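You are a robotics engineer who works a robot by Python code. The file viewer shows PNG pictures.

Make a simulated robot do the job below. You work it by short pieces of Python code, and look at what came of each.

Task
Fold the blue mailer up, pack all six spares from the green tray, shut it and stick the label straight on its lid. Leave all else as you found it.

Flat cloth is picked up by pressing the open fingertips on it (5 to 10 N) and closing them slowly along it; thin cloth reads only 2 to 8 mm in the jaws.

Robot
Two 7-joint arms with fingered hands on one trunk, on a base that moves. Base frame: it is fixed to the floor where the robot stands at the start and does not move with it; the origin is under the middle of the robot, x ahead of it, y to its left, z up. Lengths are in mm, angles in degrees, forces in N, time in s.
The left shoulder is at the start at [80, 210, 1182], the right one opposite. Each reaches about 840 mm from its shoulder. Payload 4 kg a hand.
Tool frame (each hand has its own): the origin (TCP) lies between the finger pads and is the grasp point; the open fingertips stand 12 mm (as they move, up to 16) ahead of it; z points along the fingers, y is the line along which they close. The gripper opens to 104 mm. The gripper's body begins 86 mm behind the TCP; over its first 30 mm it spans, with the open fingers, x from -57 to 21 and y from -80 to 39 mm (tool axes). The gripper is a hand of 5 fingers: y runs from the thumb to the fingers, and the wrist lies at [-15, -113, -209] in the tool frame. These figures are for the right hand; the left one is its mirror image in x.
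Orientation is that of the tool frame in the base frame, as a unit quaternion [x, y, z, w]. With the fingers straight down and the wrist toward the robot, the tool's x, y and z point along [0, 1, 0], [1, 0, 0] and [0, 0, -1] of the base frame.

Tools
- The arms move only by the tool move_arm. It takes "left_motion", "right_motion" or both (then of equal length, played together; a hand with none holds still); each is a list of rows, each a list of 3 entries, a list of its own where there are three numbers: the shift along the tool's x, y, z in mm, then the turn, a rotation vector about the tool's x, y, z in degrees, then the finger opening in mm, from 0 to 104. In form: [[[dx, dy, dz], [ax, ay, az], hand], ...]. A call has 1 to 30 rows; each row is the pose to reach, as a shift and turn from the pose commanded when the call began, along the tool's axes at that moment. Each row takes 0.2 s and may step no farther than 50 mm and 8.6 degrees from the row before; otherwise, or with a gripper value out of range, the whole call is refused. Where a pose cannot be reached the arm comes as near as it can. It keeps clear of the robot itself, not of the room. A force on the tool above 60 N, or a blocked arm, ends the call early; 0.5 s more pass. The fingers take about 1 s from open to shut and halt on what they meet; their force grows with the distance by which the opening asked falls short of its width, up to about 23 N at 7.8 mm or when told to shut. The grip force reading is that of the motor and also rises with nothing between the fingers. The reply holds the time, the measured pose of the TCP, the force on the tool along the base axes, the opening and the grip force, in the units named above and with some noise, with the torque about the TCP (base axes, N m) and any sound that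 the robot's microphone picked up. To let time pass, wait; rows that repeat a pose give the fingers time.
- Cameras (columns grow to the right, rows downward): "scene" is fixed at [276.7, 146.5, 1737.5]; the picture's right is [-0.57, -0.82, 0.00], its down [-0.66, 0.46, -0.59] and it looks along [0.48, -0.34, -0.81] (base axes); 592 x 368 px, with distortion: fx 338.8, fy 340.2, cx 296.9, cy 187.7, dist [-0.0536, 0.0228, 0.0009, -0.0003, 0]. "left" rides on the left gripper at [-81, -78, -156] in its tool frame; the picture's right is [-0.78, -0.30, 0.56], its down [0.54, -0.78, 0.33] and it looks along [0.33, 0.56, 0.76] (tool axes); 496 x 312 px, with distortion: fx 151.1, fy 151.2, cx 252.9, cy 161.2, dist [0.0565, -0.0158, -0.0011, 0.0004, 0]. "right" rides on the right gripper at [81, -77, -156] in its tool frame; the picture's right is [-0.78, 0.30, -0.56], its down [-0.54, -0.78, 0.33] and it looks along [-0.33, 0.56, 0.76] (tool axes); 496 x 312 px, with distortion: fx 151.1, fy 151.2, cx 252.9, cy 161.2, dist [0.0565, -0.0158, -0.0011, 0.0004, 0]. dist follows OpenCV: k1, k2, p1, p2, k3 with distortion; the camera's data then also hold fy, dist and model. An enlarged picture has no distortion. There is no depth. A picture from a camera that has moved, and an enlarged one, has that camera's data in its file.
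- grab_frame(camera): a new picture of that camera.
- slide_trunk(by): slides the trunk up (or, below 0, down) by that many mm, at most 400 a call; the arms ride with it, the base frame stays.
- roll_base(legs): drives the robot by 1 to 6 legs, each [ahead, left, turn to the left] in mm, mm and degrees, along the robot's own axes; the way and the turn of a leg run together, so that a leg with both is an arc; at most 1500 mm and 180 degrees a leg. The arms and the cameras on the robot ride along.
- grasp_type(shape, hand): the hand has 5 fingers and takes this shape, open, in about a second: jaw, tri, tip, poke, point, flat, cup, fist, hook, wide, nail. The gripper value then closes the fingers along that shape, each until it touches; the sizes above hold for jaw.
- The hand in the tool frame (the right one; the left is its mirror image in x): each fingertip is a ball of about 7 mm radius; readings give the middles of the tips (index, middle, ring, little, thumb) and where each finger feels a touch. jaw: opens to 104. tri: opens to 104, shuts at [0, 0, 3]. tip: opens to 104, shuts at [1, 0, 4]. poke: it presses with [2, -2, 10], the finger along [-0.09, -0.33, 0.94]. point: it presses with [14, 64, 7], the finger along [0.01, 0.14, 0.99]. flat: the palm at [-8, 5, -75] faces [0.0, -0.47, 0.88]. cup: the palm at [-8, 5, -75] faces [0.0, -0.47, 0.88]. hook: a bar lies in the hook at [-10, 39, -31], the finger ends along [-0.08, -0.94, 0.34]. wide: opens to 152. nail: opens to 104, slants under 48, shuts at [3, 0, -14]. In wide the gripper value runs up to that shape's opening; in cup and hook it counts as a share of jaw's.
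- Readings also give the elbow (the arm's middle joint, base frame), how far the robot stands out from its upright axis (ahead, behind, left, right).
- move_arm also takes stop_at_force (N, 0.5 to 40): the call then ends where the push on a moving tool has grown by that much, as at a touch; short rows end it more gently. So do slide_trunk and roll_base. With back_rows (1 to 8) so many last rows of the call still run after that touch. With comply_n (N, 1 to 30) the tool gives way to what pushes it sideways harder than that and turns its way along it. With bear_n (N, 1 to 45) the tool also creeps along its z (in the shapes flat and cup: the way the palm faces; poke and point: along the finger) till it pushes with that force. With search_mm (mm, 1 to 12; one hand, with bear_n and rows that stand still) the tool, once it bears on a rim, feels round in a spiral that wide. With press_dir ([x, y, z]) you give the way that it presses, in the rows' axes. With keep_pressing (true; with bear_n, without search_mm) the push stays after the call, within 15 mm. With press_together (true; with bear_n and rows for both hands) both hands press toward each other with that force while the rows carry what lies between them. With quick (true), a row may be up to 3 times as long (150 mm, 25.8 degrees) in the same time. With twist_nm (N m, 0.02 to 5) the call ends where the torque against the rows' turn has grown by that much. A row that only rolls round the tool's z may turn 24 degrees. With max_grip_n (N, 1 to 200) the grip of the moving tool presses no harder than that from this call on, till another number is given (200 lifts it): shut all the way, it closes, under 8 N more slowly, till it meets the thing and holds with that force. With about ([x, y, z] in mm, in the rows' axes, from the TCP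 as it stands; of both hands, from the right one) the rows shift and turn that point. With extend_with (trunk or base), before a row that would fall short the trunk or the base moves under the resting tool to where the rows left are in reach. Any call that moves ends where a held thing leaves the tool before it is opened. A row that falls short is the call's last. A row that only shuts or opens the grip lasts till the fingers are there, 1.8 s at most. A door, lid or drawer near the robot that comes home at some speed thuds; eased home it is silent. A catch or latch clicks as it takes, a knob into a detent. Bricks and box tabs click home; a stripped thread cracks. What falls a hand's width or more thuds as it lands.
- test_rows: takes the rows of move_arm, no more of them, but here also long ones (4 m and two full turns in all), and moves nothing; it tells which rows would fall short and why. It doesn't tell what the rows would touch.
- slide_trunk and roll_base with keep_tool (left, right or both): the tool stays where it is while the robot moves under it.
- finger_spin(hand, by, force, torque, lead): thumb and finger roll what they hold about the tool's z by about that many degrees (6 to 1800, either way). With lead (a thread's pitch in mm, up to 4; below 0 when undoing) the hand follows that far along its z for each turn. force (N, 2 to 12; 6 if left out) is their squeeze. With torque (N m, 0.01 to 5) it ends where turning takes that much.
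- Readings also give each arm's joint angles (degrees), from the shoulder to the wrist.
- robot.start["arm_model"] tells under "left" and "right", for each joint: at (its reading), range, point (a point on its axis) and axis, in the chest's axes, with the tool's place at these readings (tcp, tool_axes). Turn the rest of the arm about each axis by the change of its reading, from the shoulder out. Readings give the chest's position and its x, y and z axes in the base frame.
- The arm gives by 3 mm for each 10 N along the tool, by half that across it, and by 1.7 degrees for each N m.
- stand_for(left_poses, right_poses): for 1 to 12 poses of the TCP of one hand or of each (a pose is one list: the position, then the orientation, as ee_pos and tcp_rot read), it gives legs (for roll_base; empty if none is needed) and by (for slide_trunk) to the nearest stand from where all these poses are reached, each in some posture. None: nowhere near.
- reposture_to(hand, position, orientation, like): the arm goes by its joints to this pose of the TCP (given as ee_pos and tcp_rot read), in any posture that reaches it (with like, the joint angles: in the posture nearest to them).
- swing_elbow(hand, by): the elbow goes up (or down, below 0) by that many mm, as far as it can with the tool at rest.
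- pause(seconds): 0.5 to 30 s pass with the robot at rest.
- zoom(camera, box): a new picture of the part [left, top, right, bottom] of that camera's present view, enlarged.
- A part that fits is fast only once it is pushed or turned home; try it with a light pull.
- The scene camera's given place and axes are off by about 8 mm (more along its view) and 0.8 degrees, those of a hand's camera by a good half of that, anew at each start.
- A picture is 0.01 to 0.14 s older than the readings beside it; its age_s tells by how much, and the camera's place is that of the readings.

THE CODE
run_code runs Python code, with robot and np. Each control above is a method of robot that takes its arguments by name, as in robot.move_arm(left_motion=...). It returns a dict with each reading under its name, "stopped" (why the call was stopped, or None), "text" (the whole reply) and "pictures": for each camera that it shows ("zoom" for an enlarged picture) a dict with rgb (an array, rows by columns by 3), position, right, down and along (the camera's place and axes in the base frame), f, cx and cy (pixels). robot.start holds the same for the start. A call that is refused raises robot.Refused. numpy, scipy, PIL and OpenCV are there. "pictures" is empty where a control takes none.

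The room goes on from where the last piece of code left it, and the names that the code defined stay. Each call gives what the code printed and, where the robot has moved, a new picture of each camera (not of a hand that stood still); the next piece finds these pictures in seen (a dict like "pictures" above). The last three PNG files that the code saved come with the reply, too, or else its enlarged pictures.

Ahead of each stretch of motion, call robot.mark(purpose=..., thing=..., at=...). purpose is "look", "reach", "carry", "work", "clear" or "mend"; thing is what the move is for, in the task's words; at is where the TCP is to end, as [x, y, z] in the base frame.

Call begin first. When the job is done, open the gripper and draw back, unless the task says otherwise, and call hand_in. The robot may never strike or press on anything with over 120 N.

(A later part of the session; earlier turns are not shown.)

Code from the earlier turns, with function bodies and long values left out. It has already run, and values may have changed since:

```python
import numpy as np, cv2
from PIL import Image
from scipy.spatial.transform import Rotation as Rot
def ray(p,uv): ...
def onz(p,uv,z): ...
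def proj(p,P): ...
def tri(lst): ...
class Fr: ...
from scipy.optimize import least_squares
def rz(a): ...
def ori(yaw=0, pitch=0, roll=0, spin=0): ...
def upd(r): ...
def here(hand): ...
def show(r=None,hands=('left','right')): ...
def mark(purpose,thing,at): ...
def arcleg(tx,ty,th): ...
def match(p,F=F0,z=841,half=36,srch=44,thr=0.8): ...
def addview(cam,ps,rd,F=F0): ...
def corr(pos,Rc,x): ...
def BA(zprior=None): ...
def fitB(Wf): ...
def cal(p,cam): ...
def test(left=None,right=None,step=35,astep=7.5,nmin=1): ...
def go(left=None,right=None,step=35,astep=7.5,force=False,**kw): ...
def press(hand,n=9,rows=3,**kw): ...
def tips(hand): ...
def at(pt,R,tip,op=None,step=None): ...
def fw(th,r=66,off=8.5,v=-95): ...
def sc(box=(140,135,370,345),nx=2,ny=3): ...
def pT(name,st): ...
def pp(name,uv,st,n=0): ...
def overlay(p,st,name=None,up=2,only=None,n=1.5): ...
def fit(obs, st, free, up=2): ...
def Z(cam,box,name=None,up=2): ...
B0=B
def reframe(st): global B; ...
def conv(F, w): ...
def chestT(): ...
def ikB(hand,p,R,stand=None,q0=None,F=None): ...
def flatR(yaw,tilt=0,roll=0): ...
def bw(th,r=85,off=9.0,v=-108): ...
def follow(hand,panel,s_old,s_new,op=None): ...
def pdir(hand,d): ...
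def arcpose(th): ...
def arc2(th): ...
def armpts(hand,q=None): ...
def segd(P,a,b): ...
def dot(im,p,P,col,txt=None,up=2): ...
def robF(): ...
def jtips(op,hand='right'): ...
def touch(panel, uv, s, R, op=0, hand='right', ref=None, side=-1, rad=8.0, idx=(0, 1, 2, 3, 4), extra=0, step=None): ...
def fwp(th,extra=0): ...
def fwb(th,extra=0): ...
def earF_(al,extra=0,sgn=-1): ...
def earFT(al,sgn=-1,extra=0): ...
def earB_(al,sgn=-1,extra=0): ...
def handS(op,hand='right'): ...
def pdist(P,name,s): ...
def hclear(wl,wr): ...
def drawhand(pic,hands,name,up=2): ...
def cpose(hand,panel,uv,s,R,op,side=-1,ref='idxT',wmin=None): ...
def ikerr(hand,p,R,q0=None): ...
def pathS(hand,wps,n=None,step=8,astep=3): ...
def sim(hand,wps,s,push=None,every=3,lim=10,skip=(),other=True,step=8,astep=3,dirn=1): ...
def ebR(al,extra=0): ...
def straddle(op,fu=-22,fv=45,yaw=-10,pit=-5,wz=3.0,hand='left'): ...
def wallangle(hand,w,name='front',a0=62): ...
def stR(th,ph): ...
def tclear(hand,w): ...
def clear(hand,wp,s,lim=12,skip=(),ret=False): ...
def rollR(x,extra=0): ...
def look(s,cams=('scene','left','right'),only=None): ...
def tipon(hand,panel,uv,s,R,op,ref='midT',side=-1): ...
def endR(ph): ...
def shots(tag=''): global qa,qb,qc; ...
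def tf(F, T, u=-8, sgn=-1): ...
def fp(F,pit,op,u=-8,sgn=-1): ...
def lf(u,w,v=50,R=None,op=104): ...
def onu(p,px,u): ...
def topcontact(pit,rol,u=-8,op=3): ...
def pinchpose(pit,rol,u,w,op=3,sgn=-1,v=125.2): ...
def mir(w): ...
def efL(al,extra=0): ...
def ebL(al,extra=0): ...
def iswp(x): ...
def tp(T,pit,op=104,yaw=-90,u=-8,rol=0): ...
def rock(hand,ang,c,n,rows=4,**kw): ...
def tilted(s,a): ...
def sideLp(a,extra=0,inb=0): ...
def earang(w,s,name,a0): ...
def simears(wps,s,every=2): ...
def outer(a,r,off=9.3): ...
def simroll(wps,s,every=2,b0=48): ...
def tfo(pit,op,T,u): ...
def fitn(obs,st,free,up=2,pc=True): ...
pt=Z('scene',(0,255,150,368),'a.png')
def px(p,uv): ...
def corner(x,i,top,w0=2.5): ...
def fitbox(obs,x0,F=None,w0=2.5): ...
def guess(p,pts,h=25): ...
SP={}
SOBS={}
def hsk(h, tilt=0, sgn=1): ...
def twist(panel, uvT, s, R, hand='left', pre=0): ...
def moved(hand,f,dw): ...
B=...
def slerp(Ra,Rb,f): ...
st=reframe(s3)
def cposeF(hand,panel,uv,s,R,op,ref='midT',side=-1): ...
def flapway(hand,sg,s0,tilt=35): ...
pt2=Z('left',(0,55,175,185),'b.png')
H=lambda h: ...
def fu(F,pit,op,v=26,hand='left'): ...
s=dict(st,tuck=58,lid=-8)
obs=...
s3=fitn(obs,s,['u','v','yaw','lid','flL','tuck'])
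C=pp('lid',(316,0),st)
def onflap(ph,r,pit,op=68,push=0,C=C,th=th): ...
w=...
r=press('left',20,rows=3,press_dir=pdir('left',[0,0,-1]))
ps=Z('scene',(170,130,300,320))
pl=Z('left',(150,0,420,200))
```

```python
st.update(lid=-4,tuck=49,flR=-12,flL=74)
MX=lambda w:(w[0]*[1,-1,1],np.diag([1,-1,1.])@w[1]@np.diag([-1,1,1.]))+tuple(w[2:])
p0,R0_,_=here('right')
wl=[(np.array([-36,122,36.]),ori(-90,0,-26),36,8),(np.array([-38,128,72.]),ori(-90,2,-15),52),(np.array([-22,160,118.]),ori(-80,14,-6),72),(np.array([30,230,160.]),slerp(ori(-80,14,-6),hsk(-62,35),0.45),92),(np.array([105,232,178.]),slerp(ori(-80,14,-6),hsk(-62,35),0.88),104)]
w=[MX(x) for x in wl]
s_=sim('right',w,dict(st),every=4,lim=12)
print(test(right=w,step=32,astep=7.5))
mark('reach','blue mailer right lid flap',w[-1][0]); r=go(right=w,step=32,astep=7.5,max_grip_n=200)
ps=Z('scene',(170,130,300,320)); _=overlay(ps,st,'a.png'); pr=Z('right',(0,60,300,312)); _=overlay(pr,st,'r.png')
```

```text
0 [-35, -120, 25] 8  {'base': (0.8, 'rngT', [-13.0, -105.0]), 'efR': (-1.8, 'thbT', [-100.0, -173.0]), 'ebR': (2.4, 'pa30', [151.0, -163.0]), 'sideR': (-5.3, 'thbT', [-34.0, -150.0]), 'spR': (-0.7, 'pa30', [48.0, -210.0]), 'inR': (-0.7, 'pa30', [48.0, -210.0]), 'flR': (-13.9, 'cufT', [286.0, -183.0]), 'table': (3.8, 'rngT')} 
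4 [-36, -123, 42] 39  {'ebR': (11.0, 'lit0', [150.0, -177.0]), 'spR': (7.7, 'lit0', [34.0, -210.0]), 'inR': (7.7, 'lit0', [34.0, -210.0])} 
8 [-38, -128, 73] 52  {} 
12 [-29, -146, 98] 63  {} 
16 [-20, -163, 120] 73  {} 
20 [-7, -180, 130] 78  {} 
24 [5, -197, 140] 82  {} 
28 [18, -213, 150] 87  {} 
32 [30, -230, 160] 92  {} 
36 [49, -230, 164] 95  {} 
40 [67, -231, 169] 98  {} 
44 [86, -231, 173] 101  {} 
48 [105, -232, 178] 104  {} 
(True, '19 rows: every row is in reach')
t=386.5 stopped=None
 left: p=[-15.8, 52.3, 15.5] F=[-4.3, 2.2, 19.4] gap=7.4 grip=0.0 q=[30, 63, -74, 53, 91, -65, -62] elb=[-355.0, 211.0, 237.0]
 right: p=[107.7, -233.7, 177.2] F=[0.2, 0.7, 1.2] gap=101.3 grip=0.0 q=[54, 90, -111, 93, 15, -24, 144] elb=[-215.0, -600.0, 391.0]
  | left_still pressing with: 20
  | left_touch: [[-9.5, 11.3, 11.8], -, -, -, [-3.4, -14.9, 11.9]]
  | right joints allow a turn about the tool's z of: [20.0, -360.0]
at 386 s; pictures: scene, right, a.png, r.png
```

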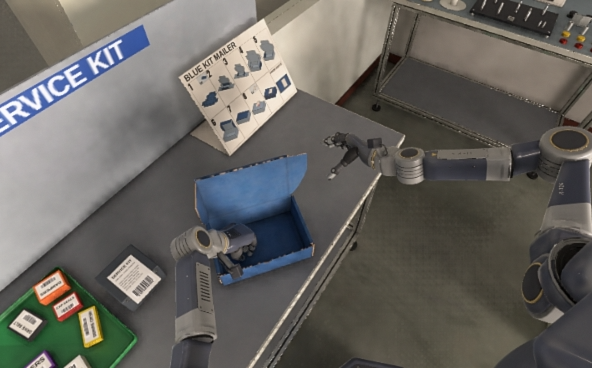

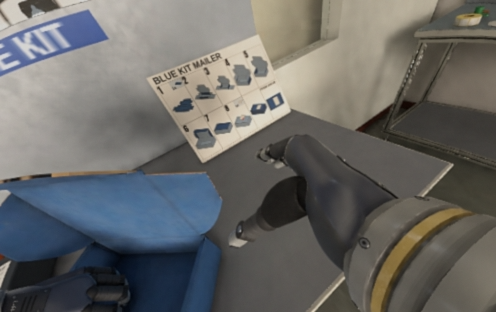

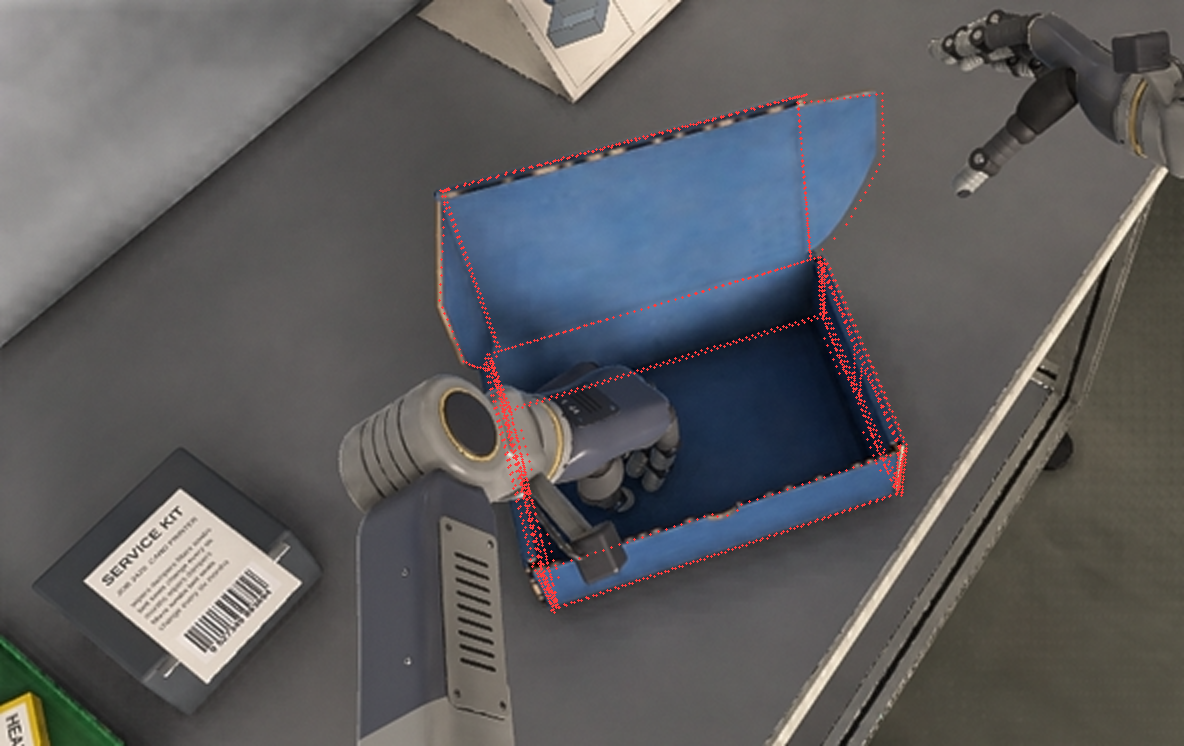

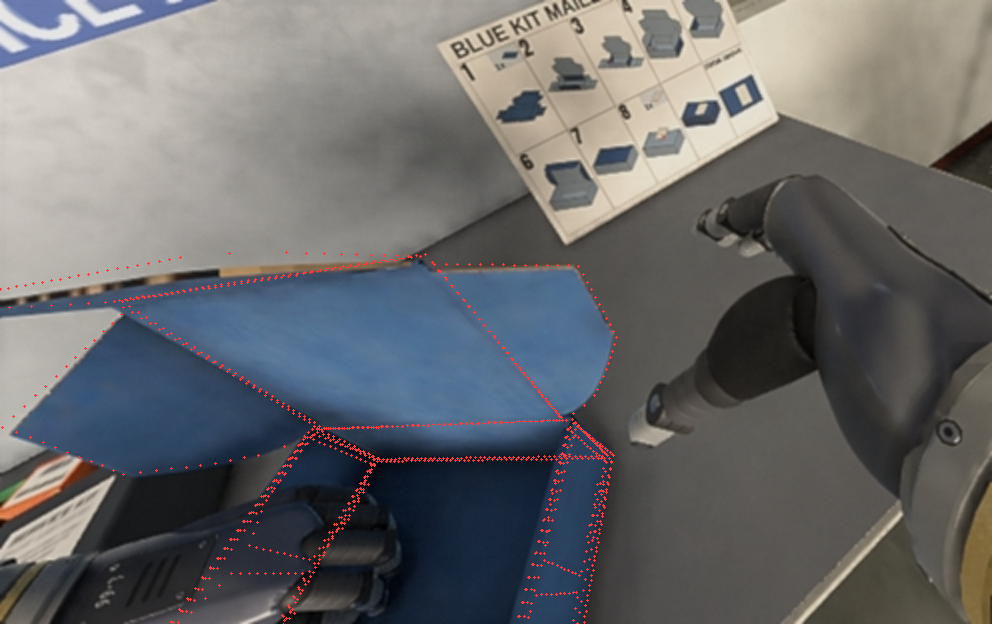

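```python
A,T,P=flapway('right',-1,st)
HR=lambda h:MX((np.zeros(3),hsk(h,35)))[1]
T=[twist('flR',(256,-106),dict(st,flR=ph),HR(h),'right',pre=1)[0] for ph,h in [(-12,-62),(15,-46),(46,-28)]]
P[-1]=cposeF('right','flR',(226,-165),dict(st,flR=152,lid=-6),HR(-32),80)
s_=sim('right',A+T+P,dict(st),push=('flR','flR'),every=3,lim=6)
print(test(right=A+T+P,step=14,astep=6))
```

```text
0 [112, -227, 177] 104 -12 {} 
3 [123, -206, 177] 104 -12 {} 
6 [129, -183, 177] 103 -12 {} 
9 [131, -159, 177] 101 -12 {} 
12 [129, -136, 178] 85 -12 {'lid': (5.7, 'thbT', [255.0, -110.0])} 
15 [121, -126, 178] 56 0 {'lid': (0.0, 'thbT', [256.0, -106.0]), 'flR': (-0.3, 'mid0', [286.0, -183.0])} 
18 [115, -129, 178] 49 14 {'lid': (-0.0, 'thbT', [256.0, -106.0]), 'flR': (0.1, 'mid0', [286.0, -183.0])} 
21 [108, -128, 178] 39 29 {'lid': (-0.5, 'thbT', [256.0, -105.0]), 'flR': (-0.1, 'mid0', [286.0, -183.0])} 
24 [101, -125, 178] 27 43 {'lid': (-0.3, 'thbT', [256.0, -106.0]), 'flR': (-0.0, 'idx0', [289.0, -175.0])} 
27 [84, -119, 173] 36 64 {'flR': (-0.1, 'idx0', [286.0, -183.0])} 
30 [65, -106, 170] 51 76 {'flR': (0.4, 'idx0', [277.0, -183.0])} 
33 [48, -89, 168] 64 93 {'flR': (-0.3, 'idxT', [247.0, -150.0])} 
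36 [35, -69, 165] 77 113 {'flR': (0.0, 'idxT', [243.0, -159.0])} 
39 [37, -47, 163] 80 144 {'flR': (0.1, 'idxT', [242.0, -163.0])} 
40 [41, -41, 163] 80 155 {'flR': (-0.3, 'idxT', [243.0, -165.0])} 
(True, '24 rows: every row is in reach')
at 386 s; pictures: scene
```

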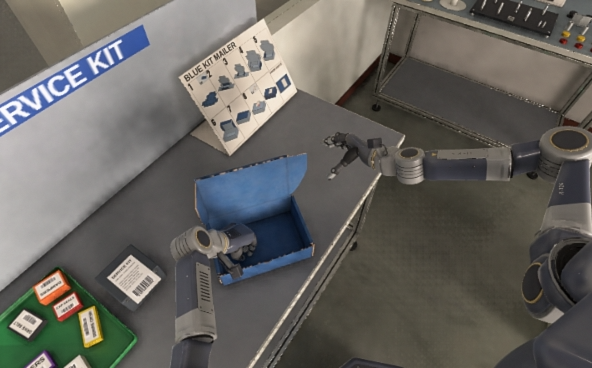

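```python
mark('reach','blue mailer right lid flap',A[-1][0]); r=go(right=A,step=30,astep=7,quiet=True)
mark('work','blue mailer right lid flap',P[0][0]); r=go(right=T+P[:1],step=12,astep=5)
s=dict(st,flR=66)
ps=Z('scene',(170,130,300,320)); _=overlay(ps,s,'a.png'); o=look(s,('right',)); print(tips('right'))
```

```text
t=390.6 stopped=None
 left: p=[-14.3, 52.9, 14.0] F=[-2.2, 2.8, 21.2] gap=8.0 grip=2.3 q=[30, 62, -74, 53, 91, -64, -63] elb=[-357.0, 208.0, 238.0]
 right: p=[75.6, -119.2, 169.2] F=[0.7, -1.0, 0.9] gap=37.9 grip=0.1 q=[4, 63, -77, 74, -3, -104, 158] elb=[-165.0, -369.0, 247.0]
  | left_still pressing with: 20
  | left_touch: [[-7.9, 4.8, 8.8], [5.1, 5.9, 9.8], -, -, [-4.0, -6.8, 10.0]]
  | right_touch: [-, -, -, [-45.6, 30.4, -23.5], -]
  | right joints allow a turn about the tool's z of: [170.0, -170.0]
[[  91.5 -142.1  172. ]
 [  81.9 -145.9  158.1]
 [  70.7 -151.1  147.3]
 [  54.3 -161.1  143. ]
 [  67.7  -93.   167.4]]
at 391 s; pictures: scene, right, a.png, r.png
```

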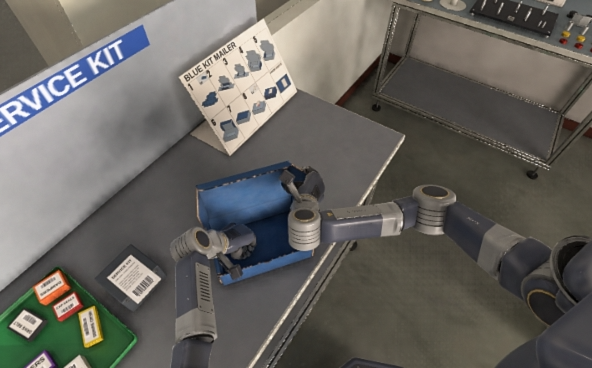

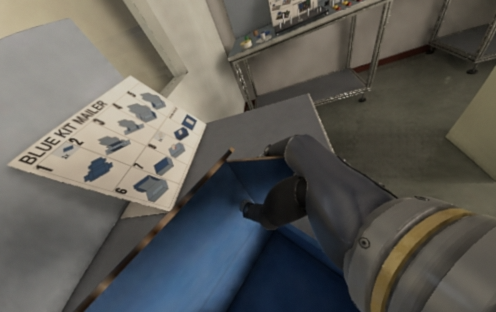

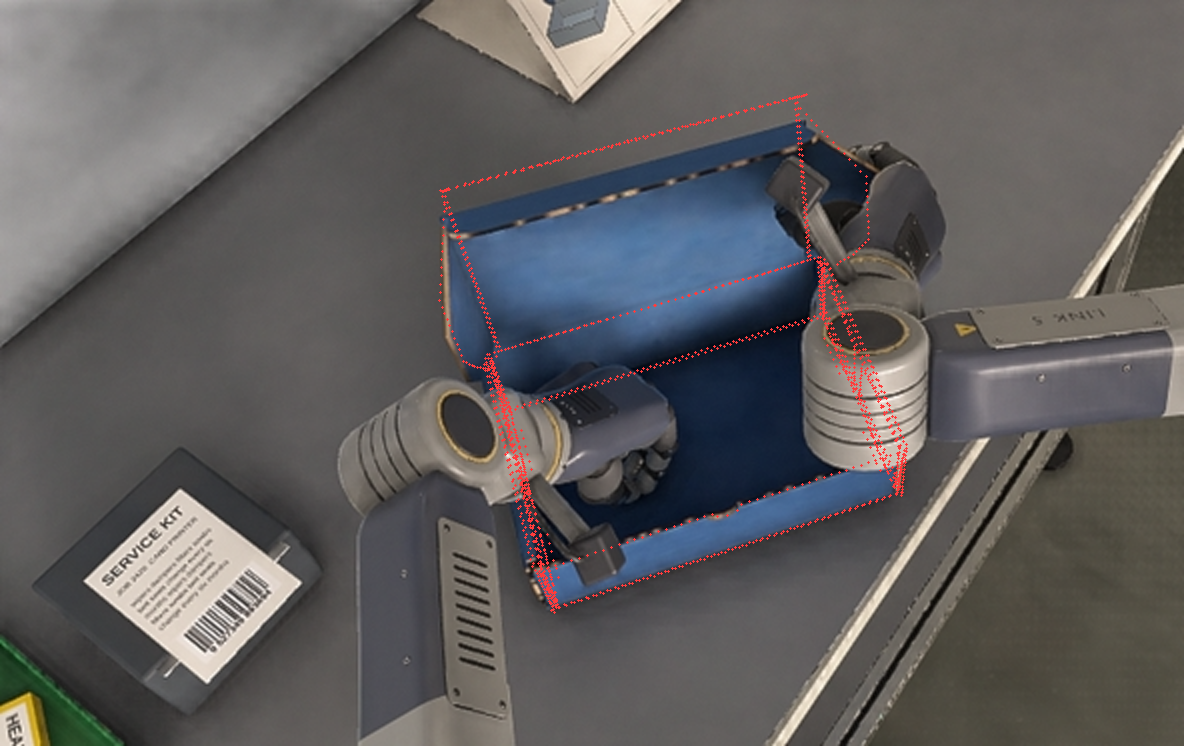

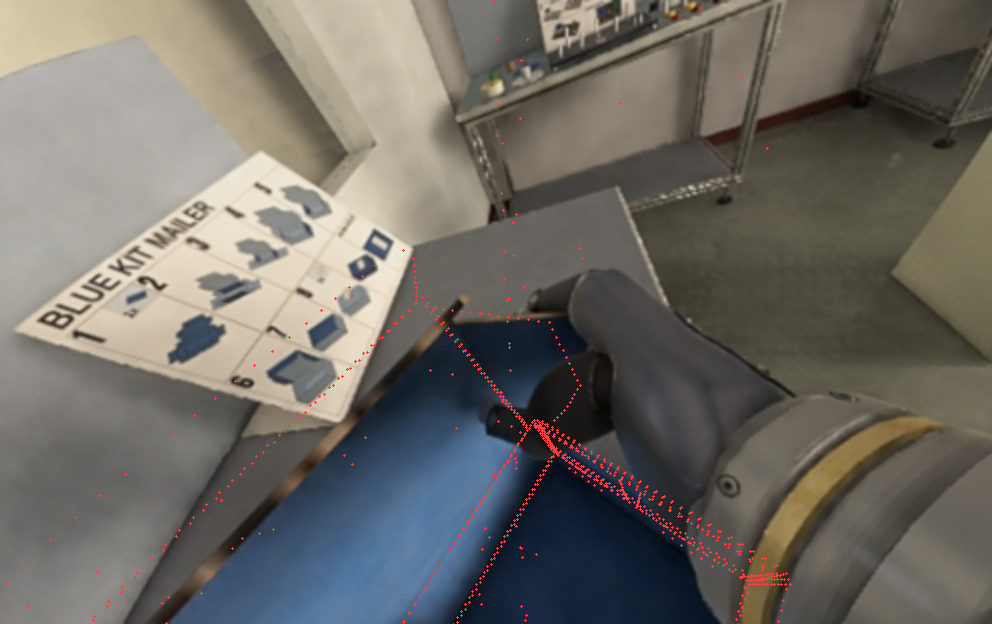

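```python
P2=[cposeF('right','flR',(a,-v),dict(st,flR=ph,lid=ld),HR(h),op) for ph,ld,h,op,a,v in [(88,6,-20,62,232,156),(110,4,-24,76,228,163),(130,0,-29,80,226,165),(151,-6,-34,80,226,165)]]
print(test(right=P2,step=13,astep=5))
mark('work','blue mailer right lid flap',P2[-1][0]); r=go(right=P2,step=13,astep=5,hold=1)
s=dict(st,flR=149,lid=-5)
ps=Z('scene',(170,130,300,320)); _=overlay(ps,s,'a.png'); pr=Z('right',(120,60,380,260)); _=overlay(pr,s,'r.png'); print(tips('right'))
```

```text
(True, '9 rows: every row is in reach')
t=393.1 stopped=None
 left: p=[-14.3, 52.5, 14.2] F=[-1.4, 1.1, 21.1] gap=7.9 grip=0.9 q=[30, 62, -74, 53, 91, -64, -63] elb=[-357.0, 208.0, 242.0]
 right: p=[40.7, -39.2, 164.2] F=[-1.2, -0.5, -0.3] gap=80.8 grip=0.0 q=[-3, 55, -68, 76, -14, -95, 150] elb=[-198.0, -341.0, 209.0]
  | left_still pressing with: 20
  | left_touch: [[-9.0, 5.9, 9.1], [6.3, 6.1, 11.4], -, -, [-4.1, -7.4, 10.0]]
  | right_touch: [[8.5, 46.4, 11.5], -, -, -, -]
  | right joints allow a turn about the tool's z of: [200.0, -190.0]
[[ 70.7 -70.5 166.5]
 [ 65.  -80.3 151.9]
 [ 54.9 -87.6 142.1]
 [ 37.1 -95.4 137. ]
 [ 15.6   2.4 163.2]]
at 393 s; pictures: scene, right, a.png, r.png
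```

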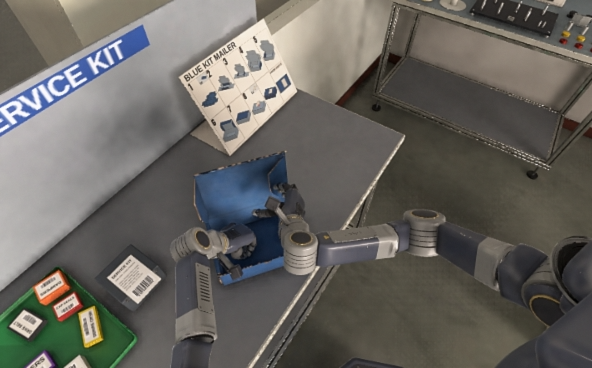

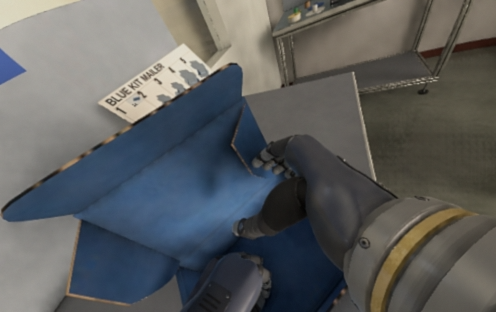

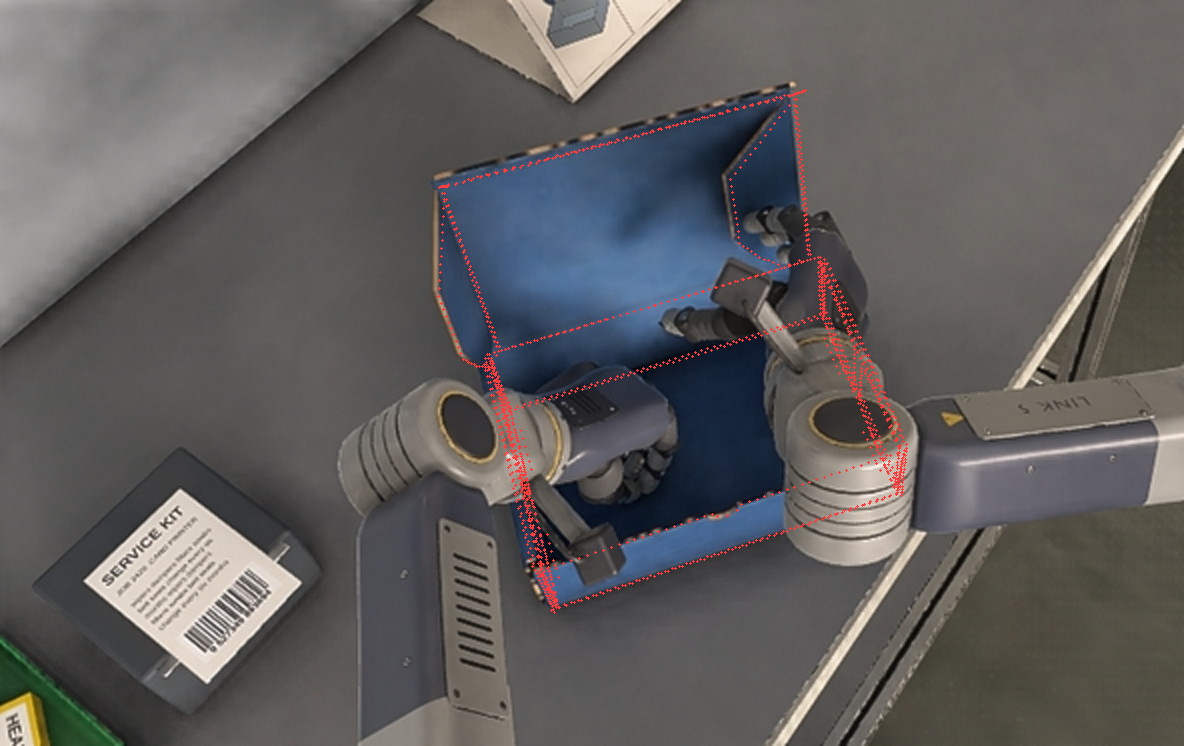

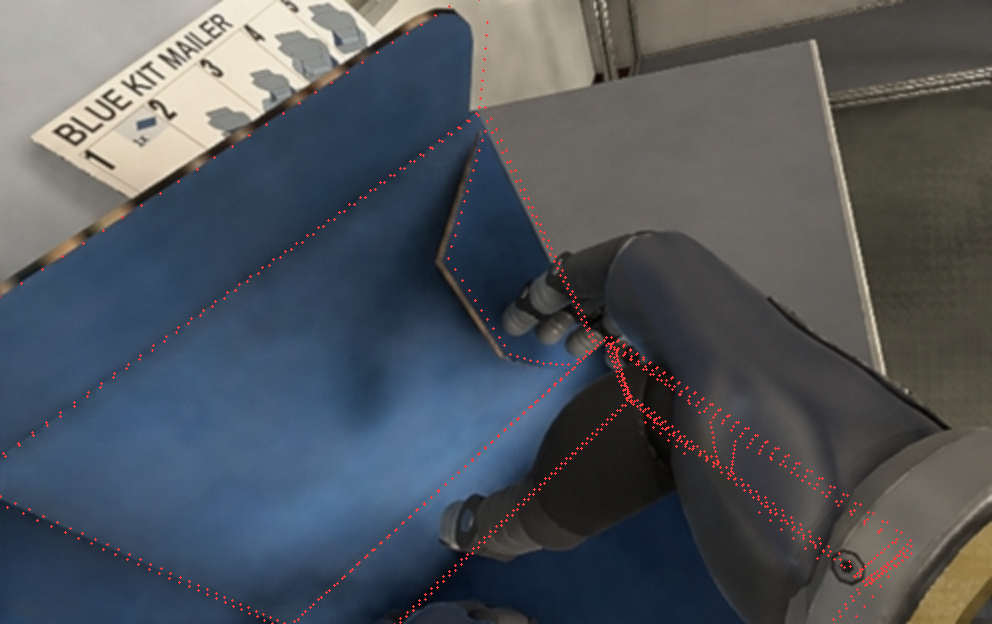

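```python
w=cposeF('right','flR',(226,-165),dict(st,flR=162,lid=-8),HR(-36),80)
print(w[0].round(0),here('right')[0].round(0))
mark('work','blue mailer right lid flap',w[0]); r=go(right=[w],step=7,astep=5,hold=1)
s=dict(st,flR=160,lid=-8)
ps=Z('scene',(170,130,300,320)); _=overlay(ps,s,'a.png'); pr=Z('right',(120,60,380,260)); _=overlay(pr,s,'r.png'); print(tips('right'))
```

```text
[ 48. -36. 162.] [ 41. -39. 164.]
t=394.1 stopped=None
 left: p=[-14.3, 51.7, 13.6] F=[-1.4, 0.7, 22.1] gap=7.1 grip=0.2 q=[30, 62, -74, 53, 91, -64, -63] elb=[-357.0, 208.0, 242.0]
 right: p=[47.5, -35.8, 160.9] F=[-1.8, 0.8, 0.2] gap=81.3 grip=0.0 q=[-3, 55, -67, 75, -12, -92, 148] elb=[-193.0, -343.0, 204.0]
  | left_still pressing with: 20
  | left_touch: [[-8.8, 6.3, 9.1], [6.0, 5.7, 11.1], -, -, [-4.5, -8.5, 9.4]]
  | right_touch: [[11.1, 50.6, 12.0], -, -, -, -]
  | right joints allow a turn about the tool's z of: [200.0, -180.0]
[[ 81.1 -70.1 164.3]
 [ 72.9 -76.3 148.9]
 [ 63.1 -84.1 139.3]
 [ 45.4 -92.5 134.5]
 [ 21.2   5.  159.6]]
at 394 s; pictures: scene, right, a.png, r.png
```

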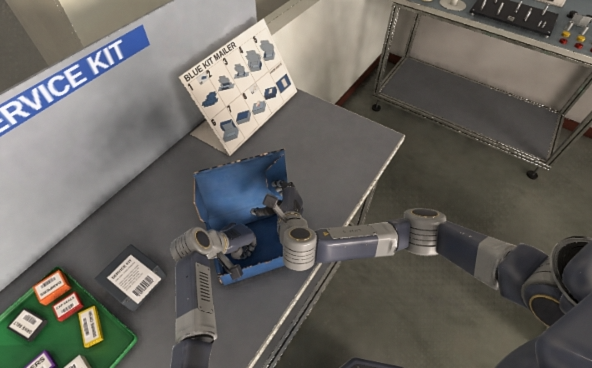

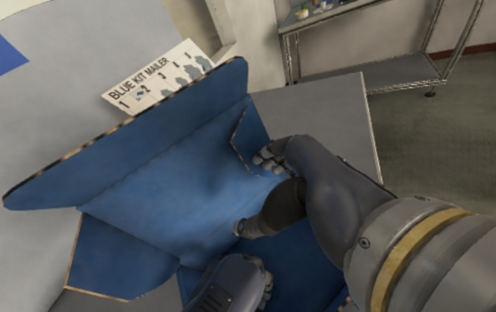

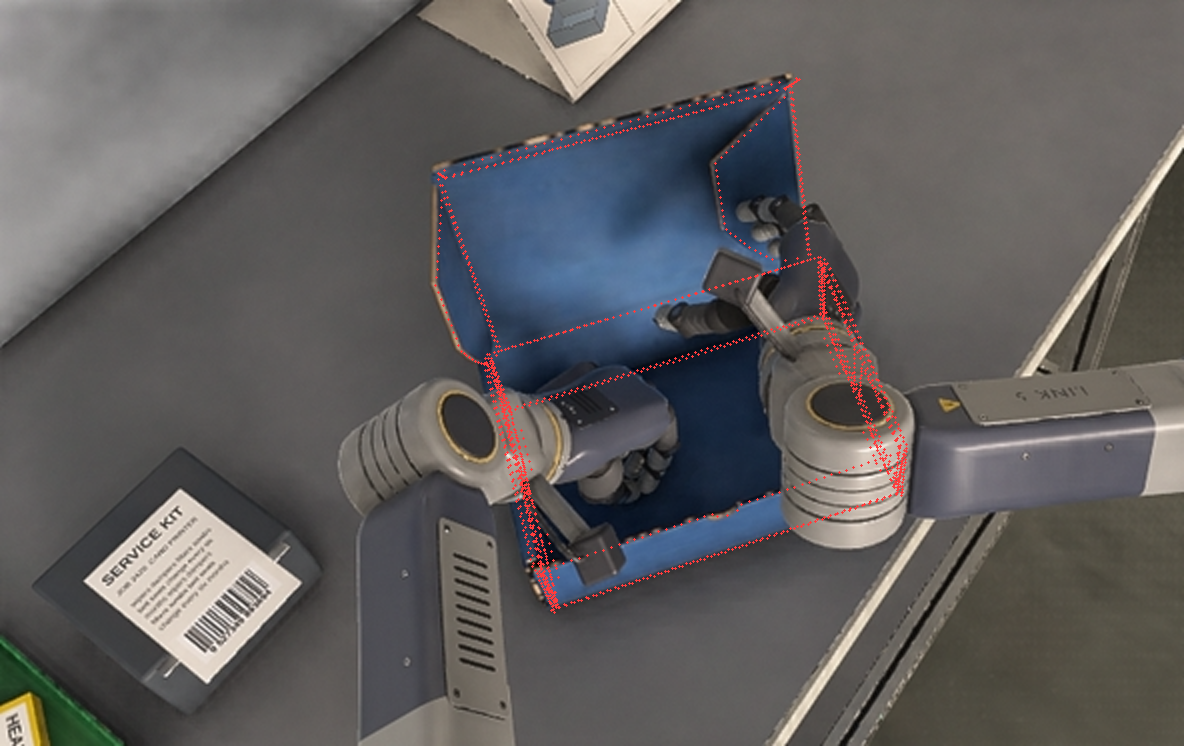

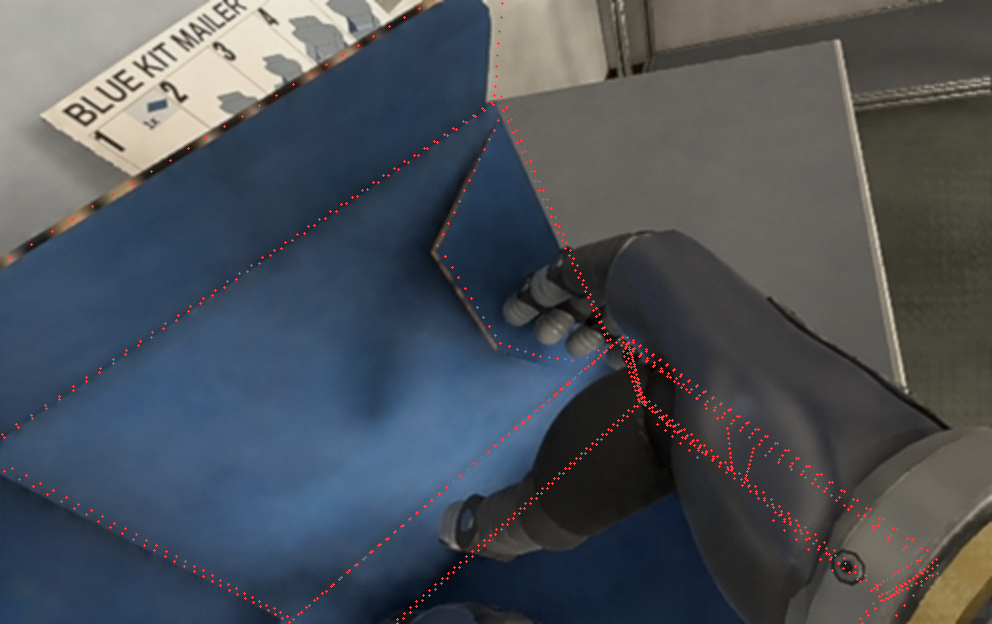

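```python
def assign(x,p,uv,top):
    d=[np.linalg.norm(proj(p,B0.w(corner(x,i,top)))-px(p,uv)) for i in range(4)]; return int(np.argmin(d))
L2={'black':([(456,176),(563,125),(659,158),(565,207)],[(575,229),(662,178),(466,197)]),'orange':([(660,176),(751,157),(834,211),(747,239)],[(757,277),(672,221)]),
'red':([(549,241),(641,218),(627,294)],[(558,262)]),'yellow':([(300,346),(573,300),(335,403)],[(352,428)]),
'purple':([(68,169),(222,142),(359,217),(218,250)],[(238,283),(374,245),(96,203)]),'white':([(77,234),(213,323),(8,382)],[(246,369),(65,428)])}
SP['purple']=np.array([243,640,0,55,100,18.]); SP['white']=np.array([168,590,-8,55,80,25.]); SOBS['purple']=[(pt,(314,626),3,1)]; SOBS['white']=[(pt,(547,655),3,1)]
OB={}
for n,(tp_,bt) in L2.items():
    OB[n]=SOBS[n]+[(pt2,u,assign(SP[n],pt2,u,1),1) for u in tp_]+[(pt2,u,assign(SP[n],pt2,u,0),0) for u in bt]; print(n,[o_[2] for o_ in OB[n]])
names=list(L2)
def resall(x):
    o=[]; rv=x[-6:].reshape(2,3)
    for k,n in enumerate(names):
        for p,uv,i,t in OB[n]:
            j=int(p is pt2); d=Rot.from_rotvec(np.radians(rv[j])).apply(ray(p,px(p,uv))[0]); X=B0.w(corner(x[6*k:6*k+6],i,t))-p['position']
            o.append(np.cross(X,d)/np.linalg.norm(X)*[900,450][j])
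    return np.concatenate(o+[rv.ravel()*3])
r_=least_squares(resall,np.r_[np.concatenate([SP[n] for n in names]),np.zeros(6)],loss='soft_l1')
for k,n in enumerate(names): SP[n]=r_.x[6*k:6*k+6]; print(n,SP[n].round(1))
print(r_.x[-6:].round(2),np.linalg.norm(r_.fun[:-6].reshape(-1,3),axis=1).round(1))
for n,a,b in [('tray far R',(400,76),(866,213)),('tray near R',(930,540),(235,580))]:
    X=tri([(pt,px(pt,a)),(pt2,px(pt2,b))]); print(n,B0.l(X[0]).round(1),X[1])
print('far L',B0.l(onz(pt2,px(pt2,(507,56)),849.6+16)).round(0))
```

```text
black [0, 1, 2, 3, 3, 2, 2, 1, 0, 3, 3, 0, 2]
orange [0, 1, 2, 3, 3, 2, 2, 1, 0, 3, 3, 2]
red [0, 1, 2, 3, 3, 2, 2, 1, 3, 2]
yellow [0, 1, 2, 3, 3, 2, 2, 1, 3, 3]
purple [3, 0, 0, 3, 2, 2, 3, 1]
white [3, 0, 3, 2, 3, 2]
black [373.8 590.6 -77.8  54.   74.9  12.3]
orange [ 406.3  499.  -101.1   69.3   54.5   25.5]
red [ 331.6  503.1 -102.9   60.2   43.9   14.6]
yellow [ 241.3  497.4 -114.6   40.    90.    12.8]
purple [255.8 636.4  -3.4  48.5  78.2  15.1]
white [176.2 589.5  -7.8  49.8  73.9  23. ]
[ 0.12 -0.16  0.04  0.01 -0.12  0.07] [ 0.6  0.1  0.7  0.6  0.1  0.8  0.4  0.3  0.2  1.4  0.8  1.2  0.3  0.2
  0.6  1.7  0.3  0.7  1.   0.4  0.1  0.4  1.1  0.7  1.7  0.3  0.   1.1
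  1.2  0.3  0.6  0.4  0.3  2.7  0.9  0.3  0.1  0.3  0.6  0.5  0.6  0.4
  0.4  0.6  0.5  0.4 31.8  0.9  0.7  1.4  0.9  0.1  0.3  0.2  0.2  0.7
  0.3  0.7  0.4]
tray far R [447.3 456.1  18.3] [2.1 2.1]
tray near R [120.8 444.7  13.8] [2.6 2.6]
far L [439. 699.  16.]
at 394 s; pictures: none, as the robot has not moved
```

```python
OB['purple'][1]=(pt2,(68,169),1,1)
r_=least_squares(resall,np.r_[np.concatenate([SP[n] for n in names]),np.zeros(6)],loss='soft_l1')
for k,n in enumerate(names): SP[n]=r_.x[6*k:6*k+6]; print(n,SP[n].round(1))
def grip(n):
    x=SP[n]; best=None
    for k in range(4):
        a=(x[2]+90*k+180)%360-180; wd=x[3] if k%2==0 else x[4]; ln=x[4] if k%2==0 else x[3]
        if abs(a)<45: best=(a,wd,ln)
    return best
for stand in [(-450,380,-35,1232),(-450,380,-35,1190),(-450,400,-40,1210)]:
    print(stand)
    for n in names:
        a,wd,ln=grip(n); print(' ',n,round(a),round(wd),ikB('left',np.r_[SP[n][:2],14],ori(a,0),stand,F=B0))
    for P_ in ([0,-53,14],[0,37,14],[-10,-53,130]): print('  place',ikB('left',np.array(P_,float),ori(0,0),stand))
    print('  flapL',ikB('left',np.array([35,85,170.]),hsk(-25,35),stand))
    print('  tuckL',ikB('left',np.array([-100,20,95.]),ori(-10,55),stand))
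    print('  lidR',ikB('right',np.array([70,-20,215.]),ori(0,50),stand),'|',ikB('right',np.array([-70,-30,110.]),ori(0,30),stand))
    print('  labelR',ikB('right',np.array([162,350,73.]),ori(2,62),stand,F=B0),'|',ikB('right',np.array([-45,0,110.]),ori(0,62),stand))
    print('  labelL',ikB('left',np.array([162,350,73.]),ori(2,62),stand,F=B0),'|',ikB('left',np.array([-45,0,110.]),ori(0,62),stand))
```

```text
black [373.7 590.6 -77.8  54.   74.8  12.3]
orange [ 406.1  499.  -101.1   69.3   54.5   25.6]
red [ 331.5  503.1 -102.9   60.2   43.9   14.7]
yellow [ 241.2  497.3 -114.6   40.    89.9   12.8]
purple [256.1 636.6  -4.3  48.9  78.7  15.7]
white [176.1 589.5  -7.7  49.9  73.9  23.1]
(-450, 380, -35, 1232)
  black 12 75 err 0/0 mg 36 q [61, 64, -65, 38, 39, -50, 27] wristC [466, 572, -159] elbC [191, 452, -138]
  orange -11 55 err 0/0 mg 16 q [47, 71, -74, 18, 74, -40, -8] wristC [523, 556, -159] elbC [257, 430, -100]
  red -13 44 err 0/0 mg 43 q [64, 56, -61, 54, 44, -53, 4] wristC [459, 520, -159] elbC [170, 437, -175]
  yellow -25 90 err 0/0 mg 38 q [69, 36, -42, 78, 34, -69, -16] wristC [385, 487, -159] elbC [124, 368, -252]
  purple -4 49 err 0/0 mg 36 q [71, 37, -26, 71, 25, -68, -16] wristC [326, 570, -159] elbC [123, 369, -252]
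  white -8 50 err 0/0 mg 38 q [68, 20, -19, 93, 19, -77, -20] wristC [285, 492, -159] elbC [103, 291, -289]
  place err 0/0 mg 42 q [3, 54, -70, 68, 17, -73, 63] wristC [464, -17, -159] elbC [315, 243, -182]
  place err 0/0 mg 42 q [19, 45, -67, 79, 14, -73, 50] wristC [462, 73, -159] elbC [269, 296, -216]
  place err 0/0 mg 34 q [8, 77, -83, 78, 41, -81, 71] wristC [454, -17, -43] elbC [364, 269, -70]
  flapL err 0/0 mg 37 q [4, 28, -35, 98, -30, -78, 113] wristC [400, 78, -105] elbC [203, 232, -272]
  tuckL err 0/0 mg 41 q [18, -21, -38, 106, 60, 10, -73] wristC [245, 94, -260] elbC [-41, 185, -275]
  lidR err 0/0 mg 45 q [16, 65, -89, 87, -22, -70, 89] wristC [414, -15, -120] elbC [332, -304, -128] | err 0/0 mg 32 q [25, 44, -92, 106, -20, -83, 76] wristC [304, -26, -148] elbC [259, -316, -215]
  labelR err 0/0 mg 35 q [-33, 52, -84, 37, -67, -51, 135] wristC [338, 171, -311] elbC [285, -97, -186] | err 0/0 mg 41 q [22, 31, -98, 87, -71, -74, 100] wristC [294, 4, -274] elbC [216, -286, -255]
  labelL err 0/0 mg 55 q [46, -11, -42, 90, 57, 36, -64] wristC [319, 195, -311] elbC [21, 169, -292] | err 0/0 mg 54 q [53, -8, -85, 91, 67, 34, -77] wristC [293, 34, -274] elbC [37, 189, -297]
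(-450, 380, -35, 1190)
  black 12 75 err 0/0 mg 41 q [63, 67, -63, 43, 39, -56, 27] wristC [466, 572, -117] elbC [187, 460, -127]
  orange -11 55 err 0/0 mg 24 q [50, 73, -69, 26, 66, -47, -3] wristC [523, 556, -117] elbC [246, 441, -93]
  red -13 44 err 0/0 mg 42 q [65, 59, -60, 58, 45, -59, 6] wristC [459, 520, -117] elbC [170, 447, -161]
  yellow -25 90 err 0/0 mg 37 q [70, 41, -45, 81, 37, -74, -12] wristC [385, 487, -117] elbC [127, 389, -237]
  purple -4 49 err 0/0 mg 35 q [72, 40, -27, 75, 26, -75, -13] wristC [326, 570, -117] elbC [125, 384, -241]
  white -8 50 err 0/0 mg 31 q [70, 24, -21, 97, 21, -84, -16] wristC [285, 492, -117] elbC [107, 313, -281]
  place err 0/0 mg 38 q [5, 61, -74, 72, 24, -77, 64] wristC [464, -17, -117] elbC [334, 252, -152]
  place err 0/0 mg 38 q [21, 53, -71, 82, 21, -77, 53] wristC [462, 73, -117] elbC [293, 312, -184]
  place err 0/0 mg 32 q [8, 85, -84, 78, 49, -83, 72] wristC [454, -17, -1] elbC [371, 271, -29]
  flapL err 0/0 mg 32 q [-1, 32, -28, 100, -29, -83, 108] wristC [400, 78, -63] elbC [224, 218, -263]
  tuckL err 0/0 mg 34 q [43, -31, -53, 113, 56, -5, -81] wristC [245, 94, -218] elbC [-53, 109, -251]
  lidR err 0/0 mg 43 q [16, 70, -86, 90, -15, -72, 86] wristC [414, -15, -78] elbC [343, -306, -102] | err 0/0 mg 28 q [21, 44, -83, 110, -17, -87, 68] wristC [304, -26, -106] elbC [265, -303, -215]
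  labelR err 0/0 mg 45 q [-28, 54, -85, 47, -61, -51, 125] wristC [338, 171, -269] elbC [302, -112, -175] | err 0/0 mg 41 q [21, 34, -95, 93, -66, -74, 93] wristC [294, 4, -232] elbC [227, -289, -248]
  labelL err 0/0 mg 49 q [50, -11, -45, 98, 66, 33, -77] wristC [319, 195, -269] elbC [21, 164, -292] | err 0/0 mg 46 q [61, -16, -87, 98, 68, 24, -87] wristC [293, 34, -232] elbC [21, 147, -288]
(-450, 400, -40, 1210)
  black 12 75 err 0/0 mg 39 q [68, 61, -57, 46, 32, -56, 26] wristC [427, 595, -137] elbC [161, 456, -153]
  orange -11 55 err 0/0 mg 27 q [56, 70, -67, 29, 61, -46, -1] wristC [486, 584, -137] elbC [216, 453, -111]
  red -13 44 err 0/0 mg 39 q [68, 53, -52, 60, 37, -60, 3] wristC [425, 543, -137] elbC [151, 431, -191]
  yellow -25 90 err 0/0 mg 37 q [70, 34, -35, 82, 31, -75, -17] wristC [354, 503, -137] elbC [119, 359, -258]
  purple -4 49 err 0/0 mg 35 q [72, 35, -18, 76, 22, -74, -17] wristC [288, 581, -137] elbC [121, 361, -256]
  white -8 50 err 0/0 mg 33 q [69, 20, -13, 98, 18, -82, -20] wristC [254, 500, -137] elbC [103, 289, -289]
  place err 0/0 mg 39 q [8, 57, -72, 70, 20, -76, 64] wristC [476, 8, -137] elbC [321, 264, -168]
  place err 0/0 mg 38 q [24, 49, -69, 82, 16, -77, 52] wristC [467, 98, -137] elbC [272, 316, -204]
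  place err 0/0 mg 33 q [11, 82, -84, 78, 46, -82, 73] wristC [466, 7, -21] elbC [364, 289, -44]
  flapL err 0/0 mg 33 q [4, 29, -30, 100, -31, -82, 111] wristC [404, 98, -83] elbC [209, 230, -269]
  tuckL err 0/0 mg 38 q [34, -25, -47, 109, 68, 6, -86] wristC [249, 100, -238] elbC [-47, 145, -266]
  lidR err 0/0 mg 49 q [11, 70, -88, 83, -17, -66, 89] wristC [426, 6, -98] elbC [349, -284, -104] | err 0/0 mg 33 q [20, 56, -93, 105, -9, -82, 80] wristC [318, -15, -126] elbC [306, -313, -165]
  labelR err 0/0 mg 37 q [-34, 54, -84, 39, -68, -47, 134] wristC [334, 185, -289] elbC [289, -91, -177] | err 0/0 mg 43 q [17, 37, -96, 87, -64, -72, 99] wristC [305, 14, -252] elbC [247, -281, -238]
  labelL err 0/0 mg 52 q [13, -9, -12, 95, -109, -42, 105] wristC [314, 207, -289] elbC [14, 199, -293] | err 0/0 mg 46 q [61, -12, -87, 95, 67, 31, -83] wristC [302, 44, -252] elbC [30, 165, -293]
at 394 s; pictures: none, as the robot has not moved
```

```python
S1=Fr(B0.w([-450,380,0]),B0.ang-35); RF=robF()
def predrive(w):
    # pose (in B) wanted after the drive -> pose to take now
    return (B.l(RF.w(S1.l(B.w(w[0])))),B.R.T@RF.R@S1.R.T@B.R@w[1])+tuple(w[2:])
st.update(flR=84,lid=-4)
rel=[cposeF('right','flR',(a,-v),dict(st,flR=ph,lid=ld),HR(h),80)+(12,) for ph,ld,h,a,v in [(140,-6,-30,226,165),(115,-5,-24,228,166),(86,-4,-18,232,172)]]
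out=(rel[-1][0]+[-34,-16,4],HR(-18),76)
mark('clear','blue mailer right lid flap',out[0]); r=go(right=rel+[out],step=22,astep=7,quiet=True)
park=predrive((np.array([-70,-290,215.]),ori(25,50),70))
hov=predrive(conv(B0,(np.array([236,626,130.]),ori(-4,0),72)))
print(park[0].round(0),B0.l(B.w(hov[0])).round(0))
wl=[(np.array([-22,55,75.]),ori(-56,0),10),(np.array([-55,90,150.]),ori(-36,0),22),((np.array([-55,90,150.])+hov[0])/2+[-20,0,15],slerp(ori(-36,0),hov[1],0.5),50),hov]
wr=[(out[0]+[-35,-45,15],slerp(out[1],park[1],0.25),74),park]
s_=sim('left',wl,st,every=6,lim=15,other=False)
print(test(left=wl,right=wr,step=42,astep=7.5))
```

```text
[   5. -346.  215.] [ 60. 620. 130.]
0 [-15, 52, 16] 8  {'base': (1.7, 'midT', [-0.0, 48.0]), 'table': (4.7, 'midT')} 
6 [-21, 54, 63] 10  {} 
12 [-35, 69, 105] 15  {} 
18 [-53, 88, 146] 21  {} 
24 [-80, 125, 151] 27  {} 
30 [-108, 164, 152] 33  {} 
36 [-136, 202, 153] 39  {} 
42 [-164, 241, 154] 44  {} 
48 [-192, 280, 155] 50  {} 
54 [-214, 322, 149] 55  {} 
60 [-236, 365, 144] 60  {} 
66 [-258, 407, 138] 65  {} 
72 [-279, 449, 133] 70  {} 
75 [-290, 471, 130] 72  {} 
(True, '16 rows: every row is in reach')
at 396 s; pictures: scene, right
```

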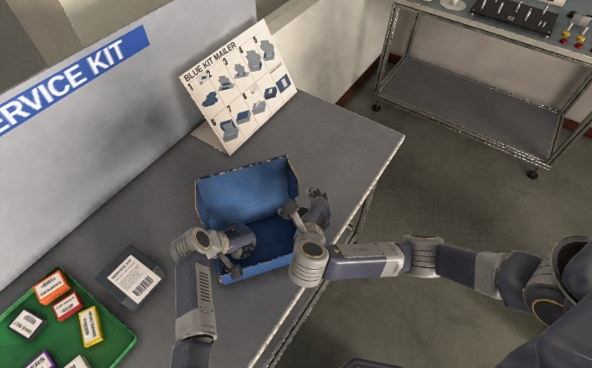

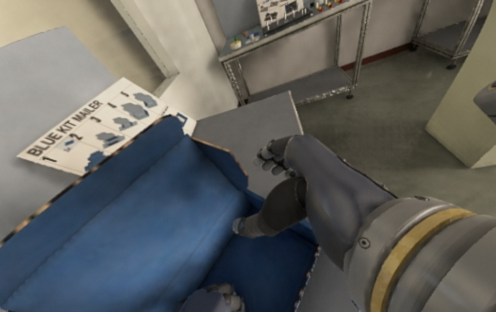

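```python
s_=sim('right',wr,st,every=3,lim=14,other=False) if False else None
(P_,Q_,O_),N_=pathS('right',wr); print(min([min([v[0] for v in clear('right',(P_[i],Q_[i].as_matrix(),O_[i]),st,40).values()]+[40]) for i in range(N_)]))
mark('reach','purple spare',hov[0]); r=go(left=wl,right=wr,step=42,astep=7.5,quiet=True)
tx,ty=S1.w([0,0,0])[:2]; leg=arcleg(tx,ty,S1.ang); print(leg)
robot.mark(purpose='reach',thing='purple spare',at=[round(float(x),1) for x in B0.w([236,626,130])])
r=upd(robot.roll_base(legs=[leg])); show(r)
print(B0.l(robF().w([0,0,0])).round(1),robF().ang-B0.ang, B0.l(r['left_ee_pos']).round(1))
def drawsp(p,name,F=None,items=None,up=2):
    im=cv2.resize(p['rgb'],None,fx=up,fy=up,interpolation=cv2.INTER_CUBIC)
    for n,x in (items or SP).items():
        for t in (1,0):
            Q=np.array([(F or B0).w(corner(x[:6],i,t,x[6] if len(x)>6 else 2.5)) for i in (0,1,2,3,0)]); Q=np.concatenate([np.linspace(Q[i],Q[i+1],12 if t else 2) for i in range(4)])
            for a in (proj(p,Q)+0.5)*up-0.5:
                if abs(a).max()<5000: cv2.circle(im,(int(round(a[0])),int(round(a[1]))),1 if t else 2,(0,255,255),-1)
    Image.fromarray(im).save(name)
pl=cal(robot.grab_frame(camera='left')['pictures']['left'],'left'); drawsp(pl,'l.png')
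ps=Z('scene',(170,130,300,320)); _=overlay(ps,st,'a.png')
```

```text
20.7
[0.8, 195.5, -14.74]
t=402.5 stopped=None
 left: p=[-149.6, 574.8, 127.8] F=[-0.9, -0.1, 0.8] gap=71.4 grip=0.1 q=[95, 67, -74, 84, 56, -67, 15] elb=[-538.0, 466.0, 269.0]
 right: p=[-71.6, -292.4, 215.5] F=[1.1, 0.4, -0.1] gap=69.9 grip=0.0 q=[98, 64, -101, 110, -41, 12, 103] elb=[-566.0, -490.0, 258.0]
[-456.  381.    0.] -34.96388491667523 [234.7 627.3 127.8]
at 403 s; pictures: scene, right, left, l.png, a.png
```

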